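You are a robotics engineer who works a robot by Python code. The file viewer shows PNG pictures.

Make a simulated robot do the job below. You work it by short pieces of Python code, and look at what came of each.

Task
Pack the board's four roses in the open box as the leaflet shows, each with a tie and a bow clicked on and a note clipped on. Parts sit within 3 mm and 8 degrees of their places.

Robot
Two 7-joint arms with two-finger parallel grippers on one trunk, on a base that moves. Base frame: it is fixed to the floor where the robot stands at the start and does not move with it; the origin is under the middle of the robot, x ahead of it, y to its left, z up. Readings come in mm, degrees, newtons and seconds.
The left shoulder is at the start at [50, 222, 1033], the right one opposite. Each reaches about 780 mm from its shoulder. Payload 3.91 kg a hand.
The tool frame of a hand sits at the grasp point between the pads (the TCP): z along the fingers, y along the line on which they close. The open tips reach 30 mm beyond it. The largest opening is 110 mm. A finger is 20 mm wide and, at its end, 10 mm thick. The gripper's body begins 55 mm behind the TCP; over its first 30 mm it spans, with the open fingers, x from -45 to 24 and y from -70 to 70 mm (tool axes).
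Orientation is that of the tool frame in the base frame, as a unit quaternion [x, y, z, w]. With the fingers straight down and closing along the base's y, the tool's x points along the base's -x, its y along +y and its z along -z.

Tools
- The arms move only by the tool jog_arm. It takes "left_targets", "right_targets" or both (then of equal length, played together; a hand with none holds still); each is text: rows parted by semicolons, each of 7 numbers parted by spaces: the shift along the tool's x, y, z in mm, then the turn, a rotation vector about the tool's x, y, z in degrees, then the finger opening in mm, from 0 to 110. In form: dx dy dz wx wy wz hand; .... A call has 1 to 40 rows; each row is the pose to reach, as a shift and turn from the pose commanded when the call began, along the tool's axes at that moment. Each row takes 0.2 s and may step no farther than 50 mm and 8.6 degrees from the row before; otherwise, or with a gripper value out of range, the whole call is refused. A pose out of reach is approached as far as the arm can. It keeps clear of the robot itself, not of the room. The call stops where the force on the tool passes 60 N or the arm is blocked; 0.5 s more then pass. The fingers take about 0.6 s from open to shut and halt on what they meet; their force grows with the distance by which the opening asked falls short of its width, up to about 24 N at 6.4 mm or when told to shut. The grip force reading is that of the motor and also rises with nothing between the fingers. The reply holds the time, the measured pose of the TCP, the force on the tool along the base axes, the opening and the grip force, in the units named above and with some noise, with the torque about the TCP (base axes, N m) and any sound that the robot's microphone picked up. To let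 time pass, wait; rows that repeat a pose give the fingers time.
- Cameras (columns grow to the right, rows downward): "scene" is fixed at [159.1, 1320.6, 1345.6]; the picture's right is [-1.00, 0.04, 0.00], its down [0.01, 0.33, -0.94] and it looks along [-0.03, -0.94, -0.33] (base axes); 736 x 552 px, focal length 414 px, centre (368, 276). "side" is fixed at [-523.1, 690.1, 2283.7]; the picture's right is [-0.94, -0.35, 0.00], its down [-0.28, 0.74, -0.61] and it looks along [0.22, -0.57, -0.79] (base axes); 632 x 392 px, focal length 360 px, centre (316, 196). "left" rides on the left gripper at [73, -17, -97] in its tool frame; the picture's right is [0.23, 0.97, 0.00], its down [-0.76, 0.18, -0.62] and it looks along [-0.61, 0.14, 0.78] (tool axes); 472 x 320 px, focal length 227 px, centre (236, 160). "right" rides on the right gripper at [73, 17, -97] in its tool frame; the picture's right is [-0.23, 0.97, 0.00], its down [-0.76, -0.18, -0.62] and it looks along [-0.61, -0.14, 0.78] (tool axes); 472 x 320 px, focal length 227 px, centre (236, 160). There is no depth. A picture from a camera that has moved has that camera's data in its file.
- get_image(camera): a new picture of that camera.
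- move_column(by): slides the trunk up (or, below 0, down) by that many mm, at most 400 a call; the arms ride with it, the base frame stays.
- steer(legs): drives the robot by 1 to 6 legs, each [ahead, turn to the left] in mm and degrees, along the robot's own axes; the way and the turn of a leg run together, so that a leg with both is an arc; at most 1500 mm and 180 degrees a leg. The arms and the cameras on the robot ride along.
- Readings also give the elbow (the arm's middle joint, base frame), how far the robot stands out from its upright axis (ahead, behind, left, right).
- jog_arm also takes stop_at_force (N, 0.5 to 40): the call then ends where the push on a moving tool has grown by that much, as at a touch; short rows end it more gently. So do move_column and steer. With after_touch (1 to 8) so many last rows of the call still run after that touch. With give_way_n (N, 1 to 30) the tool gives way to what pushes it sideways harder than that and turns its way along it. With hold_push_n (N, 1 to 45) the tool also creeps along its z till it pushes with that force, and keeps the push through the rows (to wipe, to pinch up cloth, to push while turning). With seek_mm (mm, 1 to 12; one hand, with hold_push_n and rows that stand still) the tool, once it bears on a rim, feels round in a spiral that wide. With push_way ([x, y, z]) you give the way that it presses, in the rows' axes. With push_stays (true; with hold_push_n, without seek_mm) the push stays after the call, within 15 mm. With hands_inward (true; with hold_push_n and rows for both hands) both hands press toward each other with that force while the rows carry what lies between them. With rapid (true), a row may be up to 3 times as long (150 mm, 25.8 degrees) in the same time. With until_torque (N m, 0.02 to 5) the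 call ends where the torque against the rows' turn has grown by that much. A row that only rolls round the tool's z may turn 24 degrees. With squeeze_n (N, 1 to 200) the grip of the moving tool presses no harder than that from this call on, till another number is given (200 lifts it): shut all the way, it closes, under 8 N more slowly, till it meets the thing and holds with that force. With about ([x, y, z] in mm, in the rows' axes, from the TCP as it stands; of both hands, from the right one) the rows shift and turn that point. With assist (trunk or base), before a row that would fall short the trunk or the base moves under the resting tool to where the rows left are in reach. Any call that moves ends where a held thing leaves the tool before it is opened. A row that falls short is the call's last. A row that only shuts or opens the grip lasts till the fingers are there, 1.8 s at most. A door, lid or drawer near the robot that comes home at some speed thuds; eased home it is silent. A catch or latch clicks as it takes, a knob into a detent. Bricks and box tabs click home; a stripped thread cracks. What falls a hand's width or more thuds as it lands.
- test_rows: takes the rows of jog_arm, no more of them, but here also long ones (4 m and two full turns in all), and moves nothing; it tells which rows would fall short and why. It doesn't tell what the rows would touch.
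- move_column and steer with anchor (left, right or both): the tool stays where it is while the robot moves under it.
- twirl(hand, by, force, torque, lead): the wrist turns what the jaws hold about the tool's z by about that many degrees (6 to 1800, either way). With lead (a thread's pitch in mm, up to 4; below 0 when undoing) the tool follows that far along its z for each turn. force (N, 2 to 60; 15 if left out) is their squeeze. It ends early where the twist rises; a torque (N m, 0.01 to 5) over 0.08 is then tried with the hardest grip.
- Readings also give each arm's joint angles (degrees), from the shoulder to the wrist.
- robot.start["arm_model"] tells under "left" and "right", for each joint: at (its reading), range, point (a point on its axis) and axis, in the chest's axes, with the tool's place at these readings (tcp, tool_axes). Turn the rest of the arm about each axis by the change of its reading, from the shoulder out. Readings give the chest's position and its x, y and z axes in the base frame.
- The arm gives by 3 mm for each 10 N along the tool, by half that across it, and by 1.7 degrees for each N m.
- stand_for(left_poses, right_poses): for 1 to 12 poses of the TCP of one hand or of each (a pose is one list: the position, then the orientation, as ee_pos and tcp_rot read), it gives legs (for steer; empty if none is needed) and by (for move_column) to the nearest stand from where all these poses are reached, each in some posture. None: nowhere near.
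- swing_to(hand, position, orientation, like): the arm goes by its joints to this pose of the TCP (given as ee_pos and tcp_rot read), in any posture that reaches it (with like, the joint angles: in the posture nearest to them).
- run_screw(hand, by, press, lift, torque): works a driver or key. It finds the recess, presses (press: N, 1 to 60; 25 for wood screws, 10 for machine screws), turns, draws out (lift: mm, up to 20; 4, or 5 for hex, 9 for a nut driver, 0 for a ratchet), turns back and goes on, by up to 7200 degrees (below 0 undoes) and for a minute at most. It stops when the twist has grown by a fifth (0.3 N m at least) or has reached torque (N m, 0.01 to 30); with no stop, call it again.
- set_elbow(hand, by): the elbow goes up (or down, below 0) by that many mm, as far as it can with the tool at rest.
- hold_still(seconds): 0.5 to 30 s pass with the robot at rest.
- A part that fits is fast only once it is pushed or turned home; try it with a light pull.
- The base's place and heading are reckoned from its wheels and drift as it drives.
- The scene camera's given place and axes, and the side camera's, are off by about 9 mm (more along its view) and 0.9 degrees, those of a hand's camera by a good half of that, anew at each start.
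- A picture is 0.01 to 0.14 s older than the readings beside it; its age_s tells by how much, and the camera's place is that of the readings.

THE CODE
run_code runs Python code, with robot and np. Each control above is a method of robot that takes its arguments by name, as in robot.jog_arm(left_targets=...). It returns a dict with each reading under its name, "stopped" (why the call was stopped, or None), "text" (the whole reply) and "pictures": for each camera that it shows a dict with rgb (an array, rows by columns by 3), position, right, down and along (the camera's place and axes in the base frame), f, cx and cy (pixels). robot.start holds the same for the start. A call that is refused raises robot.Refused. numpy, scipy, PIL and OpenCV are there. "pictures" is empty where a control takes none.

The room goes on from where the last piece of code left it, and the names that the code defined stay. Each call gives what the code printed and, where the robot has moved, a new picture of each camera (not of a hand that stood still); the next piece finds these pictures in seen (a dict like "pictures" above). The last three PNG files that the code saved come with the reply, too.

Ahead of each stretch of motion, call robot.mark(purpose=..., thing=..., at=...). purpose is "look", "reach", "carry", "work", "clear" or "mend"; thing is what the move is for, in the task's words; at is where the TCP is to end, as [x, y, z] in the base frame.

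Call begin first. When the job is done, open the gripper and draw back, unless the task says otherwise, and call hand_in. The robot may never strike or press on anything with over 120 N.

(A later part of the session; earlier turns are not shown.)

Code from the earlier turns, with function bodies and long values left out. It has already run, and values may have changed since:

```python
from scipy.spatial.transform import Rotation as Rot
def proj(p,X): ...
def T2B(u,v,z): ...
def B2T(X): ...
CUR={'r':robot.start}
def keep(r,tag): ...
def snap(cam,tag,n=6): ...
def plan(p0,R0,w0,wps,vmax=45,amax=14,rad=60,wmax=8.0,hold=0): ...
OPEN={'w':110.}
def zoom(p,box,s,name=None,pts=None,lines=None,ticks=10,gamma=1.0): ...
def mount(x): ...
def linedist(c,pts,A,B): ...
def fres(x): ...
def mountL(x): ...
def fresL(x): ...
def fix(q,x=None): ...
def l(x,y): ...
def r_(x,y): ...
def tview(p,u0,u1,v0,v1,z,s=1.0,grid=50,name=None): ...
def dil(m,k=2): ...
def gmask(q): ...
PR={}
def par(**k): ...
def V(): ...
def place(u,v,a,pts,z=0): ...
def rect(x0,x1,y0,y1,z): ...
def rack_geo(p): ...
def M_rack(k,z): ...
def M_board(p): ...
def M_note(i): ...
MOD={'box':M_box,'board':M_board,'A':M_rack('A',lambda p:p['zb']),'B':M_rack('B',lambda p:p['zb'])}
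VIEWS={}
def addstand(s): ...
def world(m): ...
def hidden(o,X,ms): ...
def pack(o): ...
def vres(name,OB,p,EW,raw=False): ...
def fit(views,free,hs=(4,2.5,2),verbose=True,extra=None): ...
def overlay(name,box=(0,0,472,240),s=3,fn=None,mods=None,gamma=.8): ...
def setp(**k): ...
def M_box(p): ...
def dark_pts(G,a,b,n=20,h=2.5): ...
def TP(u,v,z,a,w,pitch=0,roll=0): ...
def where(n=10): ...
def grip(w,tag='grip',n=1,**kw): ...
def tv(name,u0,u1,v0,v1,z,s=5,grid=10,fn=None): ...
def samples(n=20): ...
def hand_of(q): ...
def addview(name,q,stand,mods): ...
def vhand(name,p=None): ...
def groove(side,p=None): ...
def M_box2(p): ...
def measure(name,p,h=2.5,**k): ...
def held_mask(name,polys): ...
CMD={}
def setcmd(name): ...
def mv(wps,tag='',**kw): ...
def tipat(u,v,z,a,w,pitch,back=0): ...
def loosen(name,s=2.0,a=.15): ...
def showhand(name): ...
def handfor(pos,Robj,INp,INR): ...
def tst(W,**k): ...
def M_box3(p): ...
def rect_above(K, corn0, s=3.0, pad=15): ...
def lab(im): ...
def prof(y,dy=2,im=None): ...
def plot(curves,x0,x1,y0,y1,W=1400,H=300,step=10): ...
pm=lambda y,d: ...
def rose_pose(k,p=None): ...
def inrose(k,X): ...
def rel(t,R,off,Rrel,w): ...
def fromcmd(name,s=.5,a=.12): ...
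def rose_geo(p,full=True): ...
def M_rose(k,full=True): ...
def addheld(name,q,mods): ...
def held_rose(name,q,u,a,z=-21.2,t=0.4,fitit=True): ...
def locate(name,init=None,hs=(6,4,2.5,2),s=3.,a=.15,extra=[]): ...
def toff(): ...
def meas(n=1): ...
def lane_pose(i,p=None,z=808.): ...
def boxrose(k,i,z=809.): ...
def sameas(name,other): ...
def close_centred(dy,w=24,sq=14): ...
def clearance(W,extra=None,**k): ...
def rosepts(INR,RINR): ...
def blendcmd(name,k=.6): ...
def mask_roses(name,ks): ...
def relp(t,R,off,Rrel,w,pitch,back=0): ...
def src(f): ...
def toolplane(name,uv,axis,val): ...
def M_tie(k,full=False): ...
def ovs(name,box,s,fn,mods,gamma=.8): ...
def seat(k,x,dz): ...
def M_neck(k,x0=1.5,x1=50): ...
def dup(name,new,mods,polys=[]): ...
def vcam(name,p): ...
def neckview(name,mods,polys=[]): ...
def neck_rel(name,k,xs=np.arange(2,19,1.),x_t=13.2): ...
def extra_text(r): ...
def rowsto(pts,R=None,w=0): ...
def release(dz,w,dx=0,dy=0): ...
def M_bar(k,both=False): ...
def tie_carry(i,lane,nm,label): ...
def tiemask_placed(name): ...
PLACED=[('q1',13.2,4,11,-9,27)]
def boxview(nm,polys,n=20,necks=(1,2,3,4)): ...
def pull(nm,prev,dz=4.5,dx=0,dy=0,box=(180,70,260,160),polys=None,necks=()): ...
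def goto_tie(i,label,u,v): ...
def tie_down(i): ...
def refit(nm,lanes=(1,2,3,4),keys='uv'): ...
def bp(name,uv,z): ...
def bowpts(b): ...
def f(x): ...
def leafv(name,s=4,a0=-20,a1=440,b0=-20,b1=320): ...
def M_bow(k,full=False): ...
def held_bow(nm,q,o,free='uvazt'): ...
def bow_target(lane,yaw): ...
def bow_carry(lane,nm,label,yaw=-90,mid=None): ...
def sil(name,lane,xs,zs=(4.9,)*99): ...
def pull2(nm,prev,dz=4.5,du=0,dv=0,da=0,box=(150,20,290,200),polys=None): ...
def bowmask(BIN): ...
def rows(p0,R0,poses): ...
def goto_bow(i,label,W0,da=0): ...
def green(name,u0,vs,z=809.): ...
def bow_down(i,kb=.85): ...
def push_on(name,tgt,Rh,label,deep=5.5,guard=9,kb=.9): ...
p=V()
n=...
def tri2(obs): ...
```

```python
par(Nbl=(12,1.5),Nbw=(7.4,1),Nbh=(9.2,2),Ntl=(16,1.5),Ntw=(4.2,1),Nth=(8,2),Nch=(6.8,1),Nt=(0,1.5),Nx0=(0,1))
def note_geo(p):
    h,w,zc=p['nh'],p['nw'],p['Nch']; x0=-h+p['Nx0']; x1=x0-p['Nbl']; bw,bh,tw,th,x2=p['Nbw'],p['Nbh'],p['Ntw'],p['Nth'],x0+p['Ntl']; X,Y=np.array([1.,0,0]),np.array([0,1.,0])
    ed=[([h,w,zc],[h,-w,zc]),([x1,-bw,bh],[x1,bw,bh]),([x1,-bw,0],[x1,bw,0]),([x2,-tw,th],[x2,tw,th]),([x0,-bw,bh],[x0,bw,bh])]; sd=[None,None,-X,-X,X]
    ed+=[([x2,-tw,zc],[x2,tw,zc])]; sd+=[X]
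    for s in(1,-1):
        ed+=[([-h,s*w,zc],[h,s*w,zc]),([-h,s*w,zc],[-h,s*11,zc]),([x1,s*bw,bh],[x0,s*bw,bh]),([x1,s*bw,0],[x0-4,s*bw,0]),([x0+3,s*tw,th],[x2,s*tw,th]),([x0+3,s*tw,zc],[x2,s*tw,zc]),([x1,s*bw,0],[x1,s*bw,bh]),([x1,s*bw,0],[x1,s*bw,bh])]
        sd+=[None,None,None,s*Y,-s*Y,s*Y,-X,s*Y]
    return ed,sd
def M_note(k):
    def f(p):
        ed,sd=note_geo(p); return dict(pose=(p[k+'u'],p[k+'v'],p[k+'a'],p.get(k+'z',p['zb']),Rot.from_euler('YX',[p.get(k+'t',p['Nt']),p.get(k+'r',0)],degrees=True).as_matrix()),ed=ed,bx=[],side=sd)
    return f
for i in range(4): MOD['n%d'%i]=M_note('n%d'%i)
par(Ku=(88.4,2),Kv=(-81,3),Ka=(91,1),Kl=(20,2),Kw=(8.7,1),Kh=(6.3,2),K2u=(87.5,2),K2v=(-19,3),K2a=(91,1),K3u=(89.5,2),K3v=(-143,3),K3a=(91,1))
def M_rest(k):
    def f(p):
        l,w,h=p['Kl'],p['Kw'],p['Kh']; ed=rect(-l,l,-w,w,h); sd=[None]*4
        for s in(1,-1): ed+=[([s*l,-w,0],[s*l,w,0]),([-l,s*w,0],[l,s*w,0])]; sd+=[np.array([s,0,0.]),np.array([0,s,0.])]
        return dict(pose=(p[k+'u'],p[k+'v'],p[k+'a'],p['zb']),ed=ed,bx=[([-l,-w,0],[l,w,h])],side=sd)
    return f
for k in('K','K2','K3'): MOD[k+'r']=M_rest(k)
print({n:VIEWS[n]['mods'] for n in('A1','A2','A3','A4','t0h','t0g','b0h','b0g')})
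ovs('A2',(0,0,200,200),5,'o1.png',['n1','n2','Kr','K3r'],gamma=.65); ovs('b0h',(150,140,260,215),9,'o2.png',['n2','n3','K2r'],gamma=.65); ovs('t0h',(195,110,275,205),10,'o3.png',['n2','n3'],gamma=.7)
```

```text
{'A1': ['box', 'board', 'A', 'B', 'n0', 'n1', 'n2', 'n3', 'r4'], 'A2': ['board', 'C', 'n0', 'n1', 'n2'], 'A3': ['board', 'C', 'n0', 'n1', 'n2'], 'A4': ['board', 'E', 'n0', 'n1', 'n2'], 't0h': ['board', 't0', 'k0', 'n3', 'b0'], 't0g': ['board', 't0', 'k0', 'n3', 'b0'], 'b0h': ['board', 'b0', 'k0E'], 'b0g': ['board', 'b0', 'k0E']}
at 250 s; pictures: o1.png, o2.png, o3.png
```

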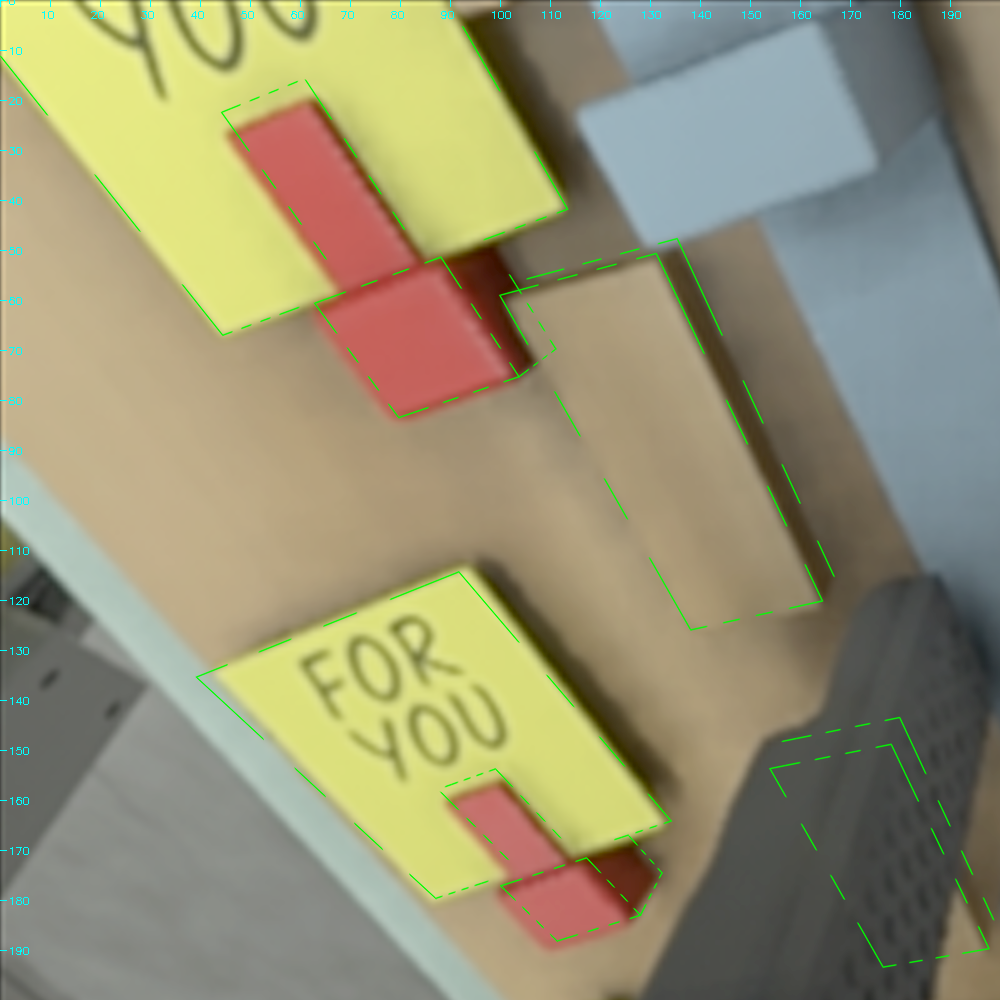

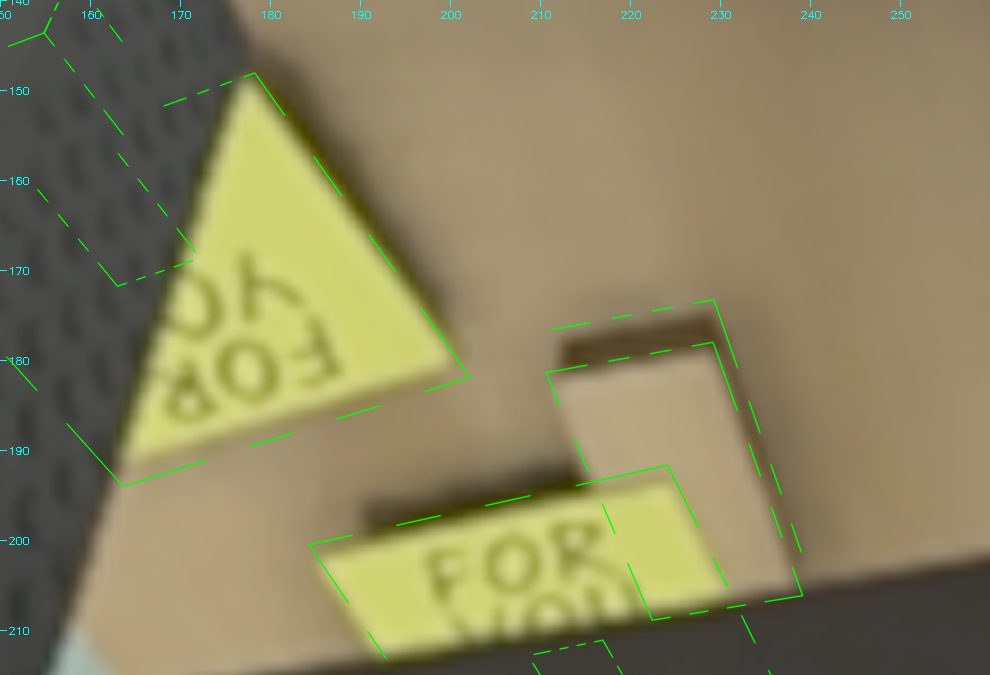

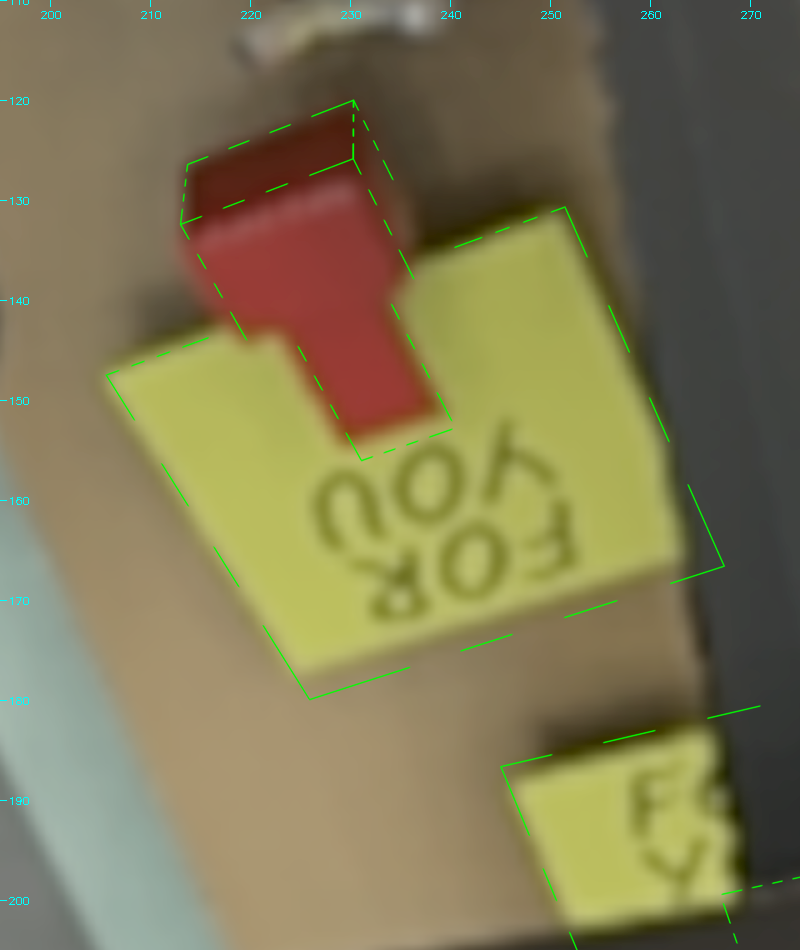

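```python
setp(Ntl=15,Nbh=9.6,K2v=-20.5)
for i,t in enumerate([4,4,0,4]): par(**{'n%dt'%i:(t,3),'n%dz'%i:(784.45-(0.5 if t else 0),1.0),'n%dr'%i:(0,1)})
for k in('nh','nw'): PR[k][2]=1.
for i in range(4):
    for k,s in zip('uva',(2,2,2)): PR['n%d%s'%(i,k)][1]=PR['n%d%s'%(i,k)][0]; PR['n%d%s'%(i,k)][2]=s
NV={'A1':['n1','n2','Kr','K3r'],'A2':['n1','n2','Kr'],'A3':['n1'],'t0h':['n2','n3'],'t0g':['n3'],'b0h':['n2','n3','K2r'],'b0g':['n3','K2r'],'H3':['n0','n1'],'L0':['n0','n1','n2','n3'],'L1':['n0'],'R0':['n0','n1','n2','n3'],'R1':['n0']}
for n,m in NV.items(): neckview(n,m)
VIEWS['t0gN']['mask'][:152,:]=1
vs=[n+'N' for n in NV]
fit(vs,['n[0-3][uvatz]','K[23]?[uv]'],hs=(3.5,2.5),verbose=False)
OB=fit(vs,['n[0-3][uvatzr]','K[23]?[uva]','K[lwh]','N(bl|bw|bh|tl|tw|th|ch|x0)','nh','nw'],hs=(2,1.5,1.5))
ovs('A2',(0,0,200,200),5,'o1.png',['n1','n2','Kr','K3r'],gamma=.65); ovs('A3',(10,50,150,170),7,'o2.png',['n1'],gamma=.65); ovs('t0g',(185,135,265,215),10,'o3.png',['n2','n3'],gamma=.7)
```

```text
nh=20.28(0.04) nw=20.37(0.05) n0u=45.47(0.13) n0v=-186.18(0.12) n0a=171.20(0.34) n1u=40.45(0.10) n1v=-111.41(0.07) n1a=98.64(0.20) n2u=68.89(0.09) n2v=-36.62(0.07) n2a=94.73(0.17) n3u=46.67(0.10) n3v=20.71(0.12) n3a=-80.63(0.27) Nbl=12.38(0.10) Nbw=7.52(0.05) Nbh=10.25(0.20) Ntl=14.14(0.09) Ntw=4.46(0.07) Nth=8.76(0.23) Nch=6.63(0.21) Nx0=0.37(0.09) Ku=88.35(0.11) Kv=-81.51(0.12) Ka=91.15(0.38) Kl=20.05(0.10) Kw=8.59(0.07) Kh=6.15(0.20) K2u=87.18(0.25) K2v=-20.41(0.21) K2a=90.52(0.85) K3u=89.17(0.20) K3v=-143.83(0.16) K3a=91.00(0.67) n0t=4.34(0.43) n0z=784.76(0.24) n0r=-0.61(0.46) n1t=3.90(0.33) n1z=784.60(0.23) n1r=-0.10(0.27) n2t=-0.88(0.36) n2z=785.73(0.23) n2r=-0.20(0.35) n3t=4.40(0.26) n3z=784.44(0.24) n3r=0.32(0.37)
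  A1N 107 med|e| 0.10 [0. 0. 0. 0. 0. 0.]
  A2N 184 med|e| 0.19 [0. 0. 0. 0. 0. 0.]
  A3N 86 med|e| 0.12 [0. 0. 0. 0. 0. 0.]
  t0hN 40 med|e| 0.10 [0. 0. 0. 0. 0. 0.]
  t0gN 17 med|e| 0.11 [0. 0. 0. 0. 0. 0.]
  b0hN 38 med|e| 0.12 [0. 0. 0. 0. 0. 0.]
  b0gN 23 med|e| 0.10 [0. 0. 0. 0. 0. 0.]
  H3N 57 med|e| 0.25 [0. 0. 0. 0. 0. 0.]
  L0N 85 med|e| 0.14 [0. 0. 0. 0. 0. 0.]
  L1N 25 med|e| 0.07 [0. 0. 0. 0. 0. 0.]
  R0N 83 med|e| 0.16 [0. 0. 0. 0. 0. 0.]
  R1N 22 med|e| 0.14 [0. 0. 0. 0. 0. 0.]
at 250 s; pictures: o1.png, o2.png, o3.png
```

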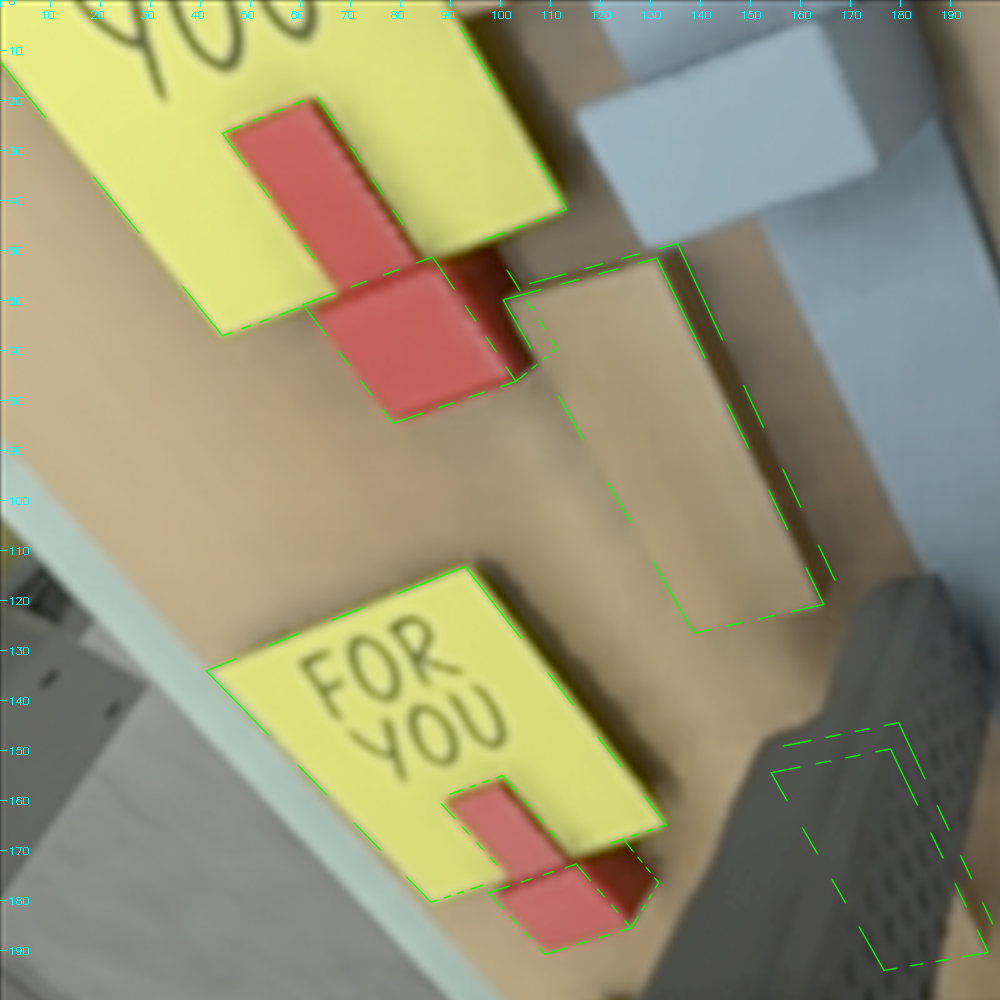

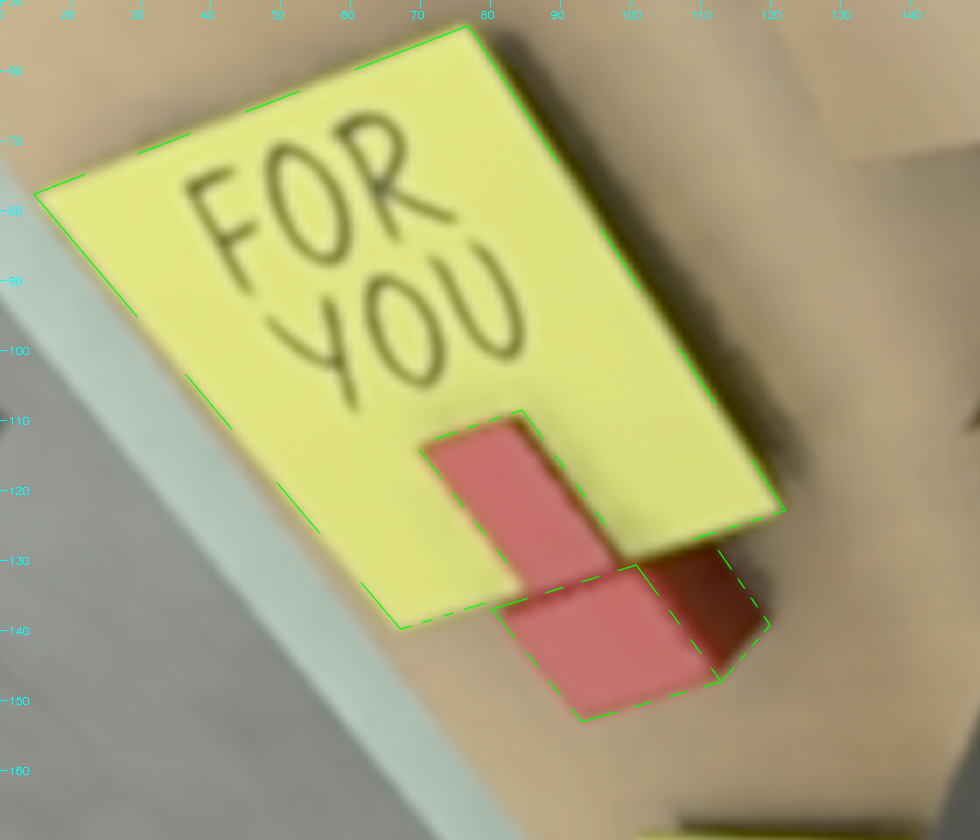

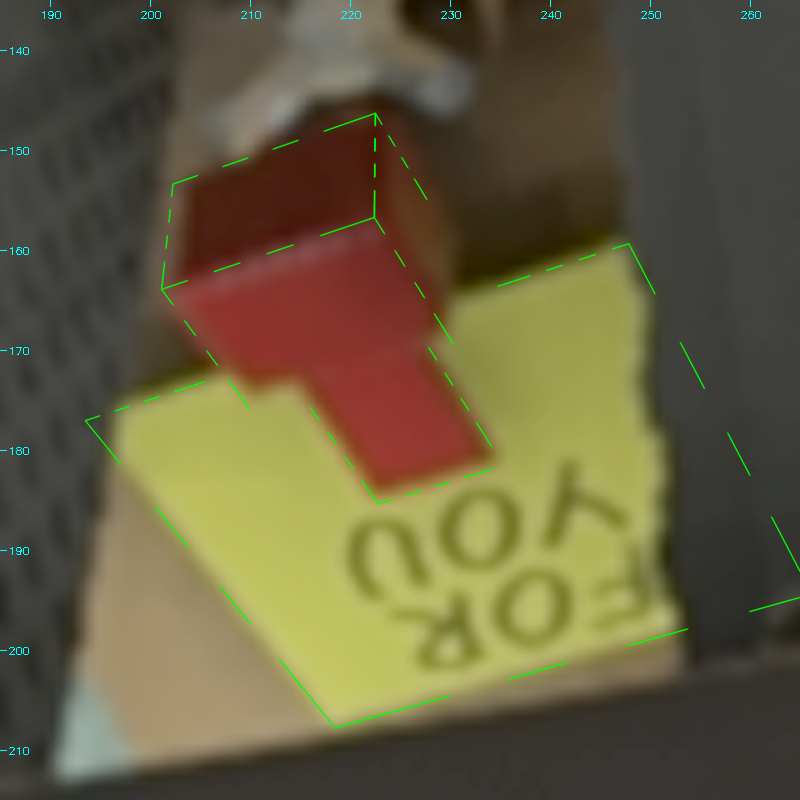

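```python
def note_grasp(i,front,xg=-31.6,z=818.0,w=30,dz=0):
    p=V(); a=p['n%da'%i]; t,R=rose_pose('n%d'%i); X=t+R@[xg,0,5]; yaw=a-180 if front else (a-360 if a>0 else a)
    return TP(X[0],X[1],z+dz,yaw,w),yaw,X
def T_(W):
    p0,R0=CMD['p'],CMD['R']; ps=plan(p0,R0,OPEN['w'],W,vmax=140,amax=140,rad=30,wmax=25); t=robot.test_rows(right_targets=rows(p0,R0,ps))['text']; print(len(ps),t.split('\n')[0][:420])
here=B2T(CMD['p']); up=TP(here[0],here[1],900,-270,54)
for i,front in((0,False),(1,True),(2,True),(3,False)):
    G_,yaw,X=note_grasp(i,front); print(i,X.round(1),round(yaw,1))
    T_([up,TP(170,-300,905,(yaw-270)/2,40),TP(X[0],X[1],890,yaw,30),G_])
print(CUR['r']['trunk travel left (down, up)'],CUR['r']['chest position'])
```

```text
0 [  76.2 -191.   792.1] -188.8
5 every row is in reach
1 [  45.1 -142.2  791.7] -81.4
10 right hand would fall short: row 9, 10 (row 9: joint 4 at its end (1 is at the shoulder); short by 32.0 mm and 16.0 degrees; the last pose is in reach with the trunk moved by 50.0 mm; with assist the robot looks for a place from which the rows are in reach)
2 [ 71.5 -68.2 790.2] -85.3
10 every row is in reach
3 [ 41.6  51.4 791.8] -80.6
10 every row is in reach
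[-324.0, 159.0] [99.6, -12.4, 1081.4]
at 250 s; pictures: scene, side
```

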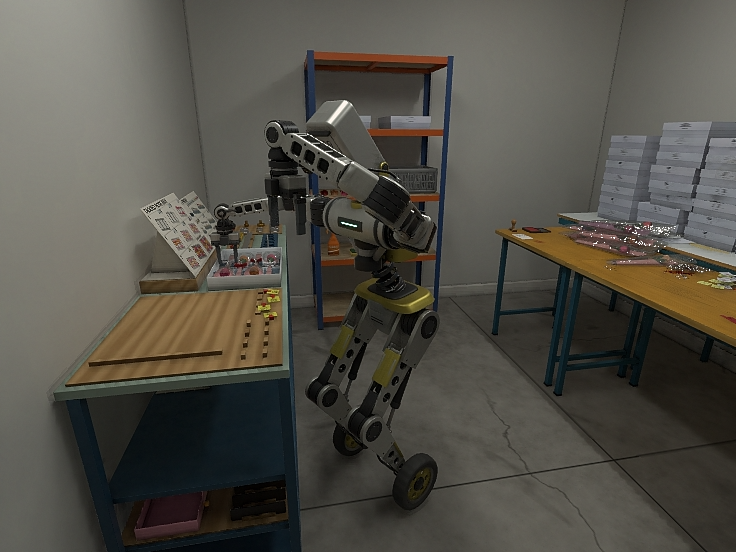

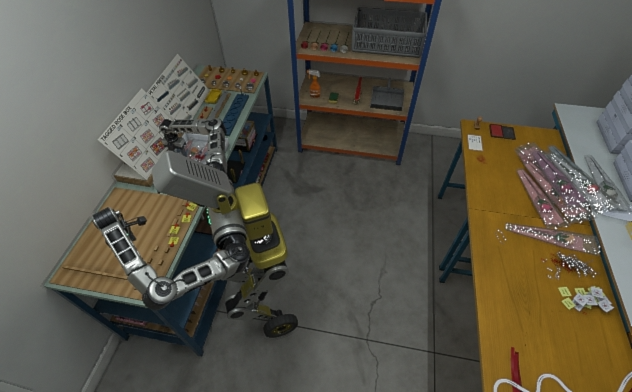

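```python
for DZ in(0,70):
    print('trunk +',DZ)
    def L_(u,v,z,a,pitch=0): return TP(u,v,z-DZ,a,30,pitch=pitch)
    up=TP(here[0],here[1],900-DZ*.7,-270,54); mid=L_(170,-300,905,-180)
    for i,front in((0,False),(1,True),(2,True),(3,False)):
        G_,yaw,X=note_grasp(i,front); T_([up,mid,L_(X[0],X[1],875,yaw),L_(X[0],X[1],817,yaw)])
    for u,v,pt in((239,-293,1.5),(123,-293,1.5),(181,-643,-1.5),(64.5,-643,-1.5)):
        T_([up,mid,L_(160,-400,905,-90),L_(u,v,895,-90,pt),L_(u,v,857,-90,pt),L_(u,v+(32 if v<-400 else -32),857,-90,pt)])
```

```text
trunk + 0
7 every row is in reach
10 right hand would fall short: row 9, 10 (row 9: joint 4 at its end (1 is at the shoulder); short by 31.0 mm and 15.0 degrees; the last pose is in reach with the trunk moved by 50.0 mm; with assist the robot looks for a place from which the rows are in reach)
9 every row is in reach
10 every row is in reach
10 every row is in reach
10 every row is in reach
11 every row is in reach
11 every row is in reach
trunk + 70
6 every row is in reach
9 every row is in reach
9 every row is in reach
9 every row is in reach
10 every row is in reach
10 every row is in reach
11 every row is in reach
11 every row is in reach
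at 250 s; pictures: scene, side
```

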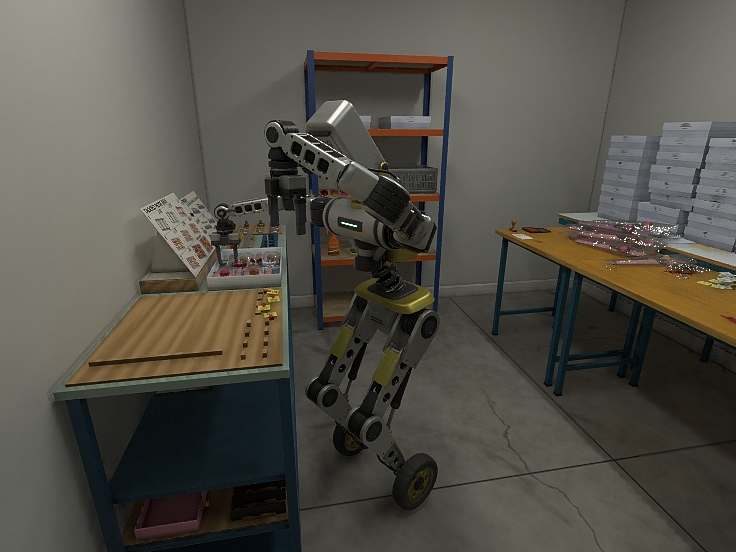

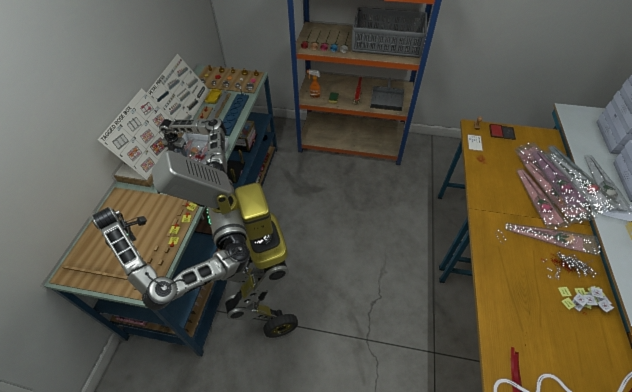

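```python
robot.mark(purpose='clear',thing='second white bow',at=[float(x) for x in CMD['p']+[0,0,72]])
p_before=np.array(CUR['r']['right_ee_pos'])
r=robot.move_column(by=72); keep(r,'column'); extra_text(r); print(r['chest position'],r['trunk travel left (down, up)'],r['robot x, y, heading']); CMD['p']=CMD['p']+[0,0,72]; where()
q=boxview('d0',[],16); fit(['d0'],['d0_.'],hs=(4,2.5,1.8,1.5)); showhand('d0')
overlay('d0',(0,0,472,240),3,fn='o1.png',mods=['box','G','J','N1','N2','N3','N4']);
```

```text
column | stopped: None | t 251.7
  R [711.9, -376.2, 921.1] [0.762, -0.648, 0.001, 0.0] F [1.2, 0.0, 0.5] T [-0.02, -0.01, 0.02] w 54.1 g 0.1 q [88.7, 104.9, -97.2, 75.2, -87.6, 81.9, 91.4]
['stops so far: 1']
[99.3, -12.9, 1154.2] [-396.0, 87.0] [101.9, -16.0, 40.4]
   at u,v,z [ 238.07 -488.69  922.36] yaw 90.06 pitch -0.17 roll -0.01

  d0 93 med|e| 0.15 [-0.16  0.32  0.19 -0.03  0.09  0.06]
d0 hand [ 237.97 -488.35  922.55] yaw 90.12 pitch -0.18 roll 0.08  cmd [ 238.49 -489.4   920.3 ]
at 252 s; pictures: scene, right, left, side, o1.png
```

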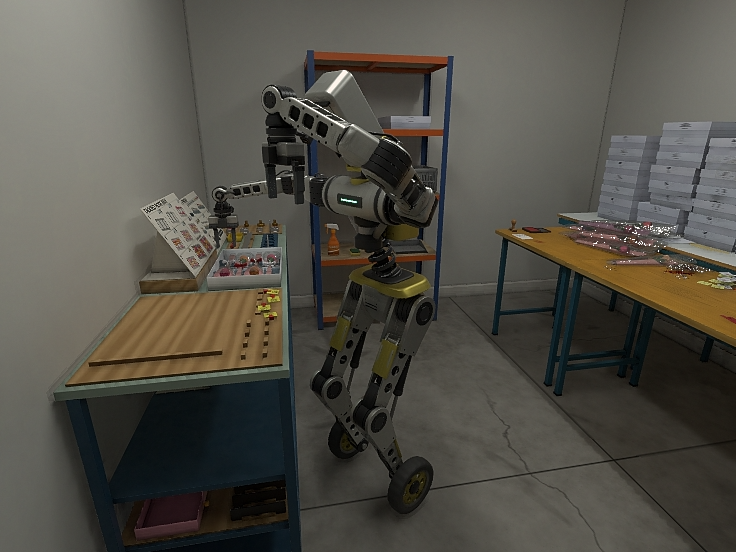

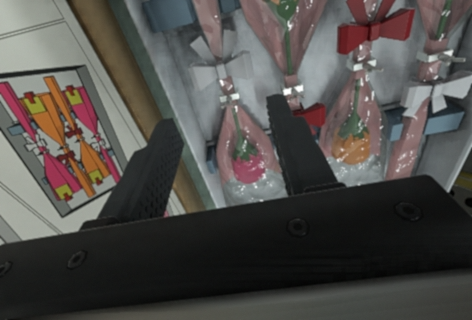

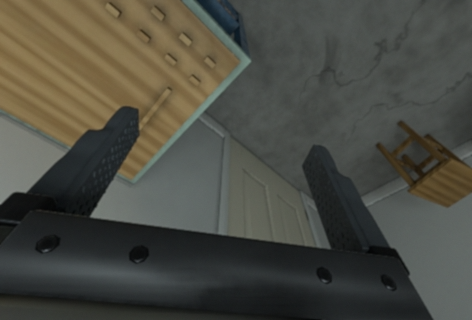

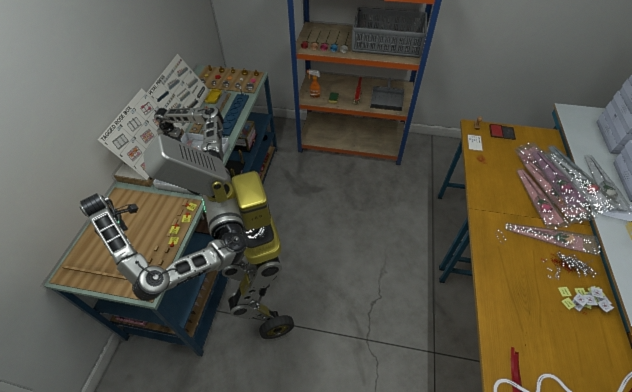

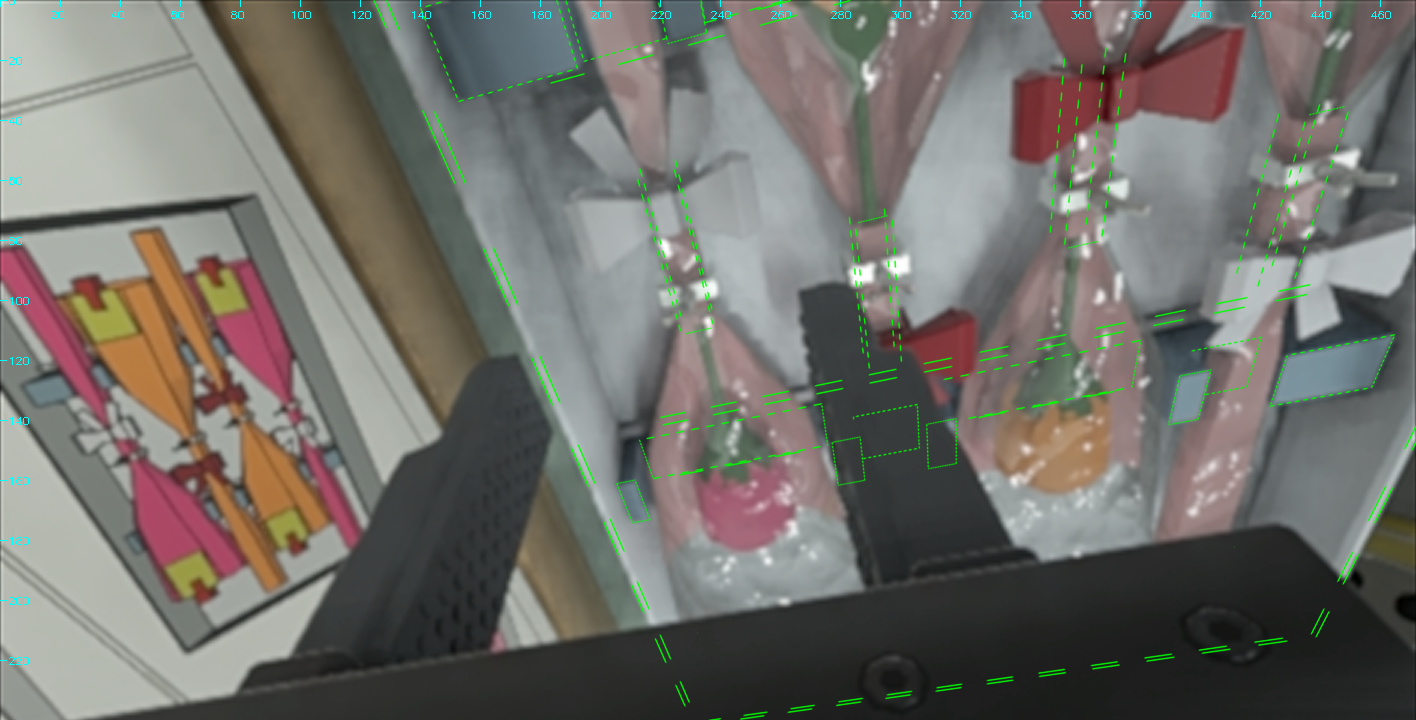

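```python
CMD['p']=CMD['p']*.2+.8*T2B(*vhand('d0')[0])
G_,yaw,X=note_grasp(0,False)
W=[TP(150,-300,912,-225,40),TP(X[0]+3,X[1]-4,888,yaw,32),TP(X[0],X[1],846,yaw,32)]
print(clearance(W)); assert tst(W,rad=45)
robot.mark(purpose='reach',thing='first note',at=[float(x) for x in T2B(X[0],X[1],821)])
r=mv(W,'to n0',rad=45)
par(K4u=(90.1,1),K4v=(-205,2),K4a=(91,1)); MOD['K4r']=M_rest('K4')
q=snap('right','n0h',16); addview('n0h',q,'s3',['board','n0','n1','K3r','K4r']); loosen('n0h',1.5,.1)
ovs('n0h',(60,40,400,230),4,'o1.png',['board','n0','n1','K3r','K4r'],gamma=.7)
```

```text
80.2713773913894
15 every row is in reach
to n0 | stopped: None | t 255.2
  R [502.6, -110.6, 846.3] [1.0, 0.004, 0.001, -0.002] F [-0.8, -0.6, 1.0] T [-0.01, -0.01, 0.0] w 32.1 g 0.0 q [73.7, 93.3, -104.6, 136.7, -112.9, 68.3, 87.6]
   ["right joints allow a turn about the tool's z of: [80.0, -260.0]", 'stops so far: 1']
   at u,v,z [  76.25 -191.15  846.66] yaw 171.31 pitch -0.06 roll -0.30
at 255 s; pictures: scene, right, side, o1.png
```

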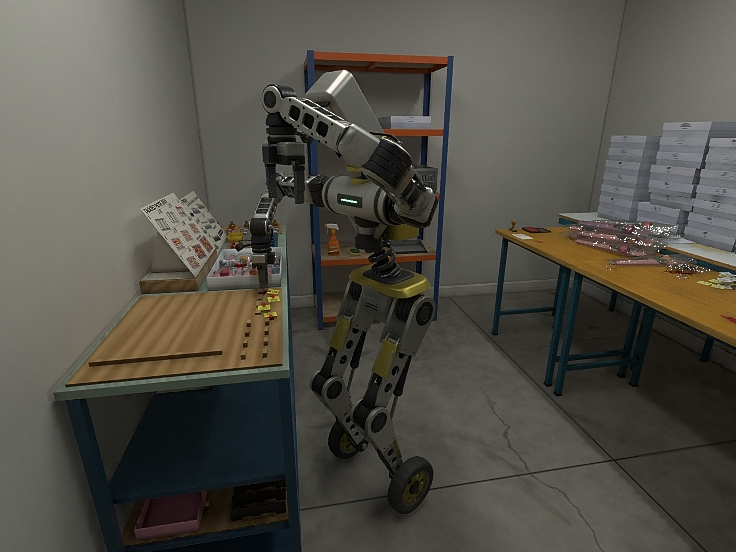

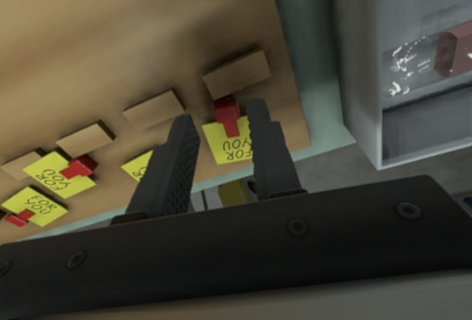

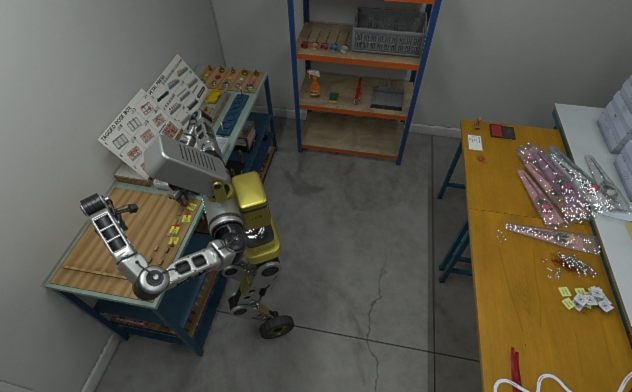

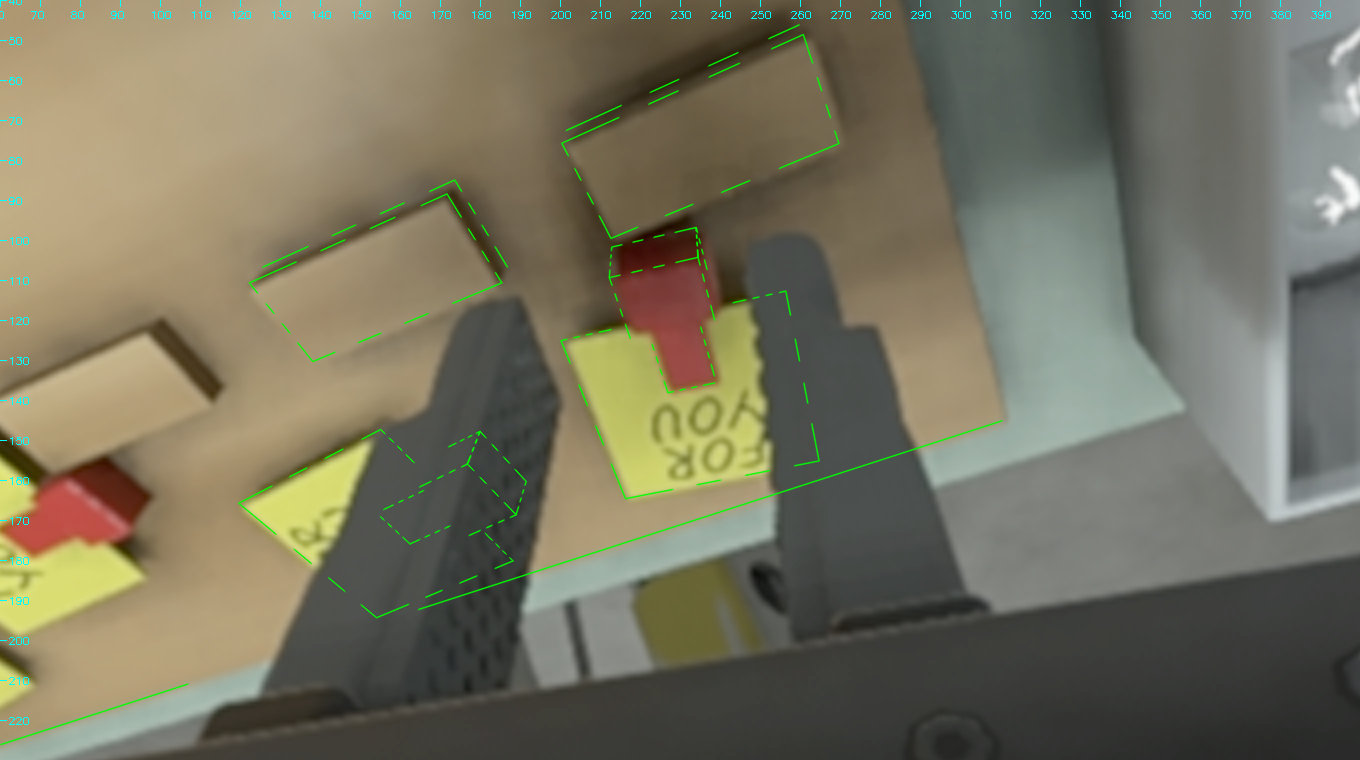

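```python
VIEWS['n0h']['mods']=['board','n0','n1','n2','n3','K3r','K4r','Kr','box']
vs2=vs+['n0h']
fit(['n0h'],['n0h_.','K4[uv]'],hs=(3,2),verbose=False)
OB=fit(vs2,['n0h_.','n[0-3][uvatzr]','K[234]?[uva]','K[lwh]','N(bl|bw|bh|tl|tw|th|ch|x0)','nh','nw'],hs=(2,1.5,1.5)); showhand('n0h')
ovs('n0h',(190,85,280,175),10,'o1.png',['n0','K4r'],gamma=.7); zoom(VIEWS['n0h']['q'],(0,140,110,240),10,'o2.png',gamma=.7); zoom(VIEWS['n0h']['q'],(360,0,472,130),9,'o3.png',gamma=.9); print(vcam('n0h',V())['position'])
```

```text
nh=20.28(0.04) nw=20.31(0.05) n0u=45.65(0.11) n0v=-186.35(0.10) n0a=171.38(0.26) n1u=40.34(0.10) n1v=-111.48(0.07) n1a=98.68(0.20) n2u=68.87(0.08) n2v=-36.68(0.06) n2a=94.85(0.15) n3u=46.66(0.09) n3v=20.64(0.10) n3a=-80.68(0.23) Nbl=12.42(0.09) Nbw=7.45(0.05) Nbh=10.34(0.16) Ntl=14.06(0.09) Ntw=4.53(0.06) Nth=8.78(0.19) Nch=6.83(0.17) Nx0=0.44(0.08) Ku=88.37(0.08) Kv=-81.37(0.08) Ka=91.04(0.28) Kl=19.98(0.05) Kw=8.51(0.05) Kh=6.54(0.13) K2u=87.24(0.25) K2v=-20.13(0.17) K2a=90.46(0.86) K3u=89.03(0.11) K3v=-143.54(0.10) K3a=91.01(0.40) n0t=4.84(0.31) n0z=784.36(0.20) n0r=-0.01(0.43) n1t=4.29(0.31) n1z=784.29(0.19) n1r=0.14(0.26) n2t=-0.60(0.23) n2z=785.57(0.18) n2r=-0.09(0.29) n3t=4.49(0.22) n3z=784.13(0.19) n3r=0.19(0.32) K4u=89.78(0.15) K4v=-205.50(0.12) K4a=90.82(0.40)
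  A1N 117 med|e| 0.13 [0. 0. 0. 0. 0. 0.]
  A2N 183 med|e| 0.27 [0. 0. 0. 0. 0. 0.]
  A3N 86 med|e| 0.12 [0. 0. 0. 0. 0. 0.]
  t0hN 40 med|e| 0.10 [0. 0. 0. 0. 0. 0.]
  t0gN 18 med|e| 0.08 [0. 0. 0. 0. 0. 0.]
  b0hN 38 med|e| 0.17 [0. 0. 0. 0. 0. 0.]
  b0gN 23 med|e| 0.13 [0. 0. 0. 0. 0. 0.]
  H3N 55 med|e| 0.36 [0. 0. 0. 0. 0. 0.]
  L0N 85 med|e| 0.12 [0. 0. 0. 0. 0. 0.]
  L1N 25 med|e| 0.10 [0. 0. 0. 0. 0. 0.]
  R0N 83 med|e| 0.16 [0. 0. 0. 0. 0. 0.]
  R1N 22 med|e| 0.12 [0. 0. 0. 0. 0. 0.]
  n0h 407 med|e| 0.18 [ 0.02  0.6  -1.4  -0.08  0.13 -0.11]
n0h hand [  76.37 -190.55  845.26] yaw 171.20 pitch 0.08 roll -0.23  cmd [  76.23 -191.    846.  ]
[ 135.26 -221.77  933.85]
at 255 s; pictures: o1.png, o2.png, o3.png
```

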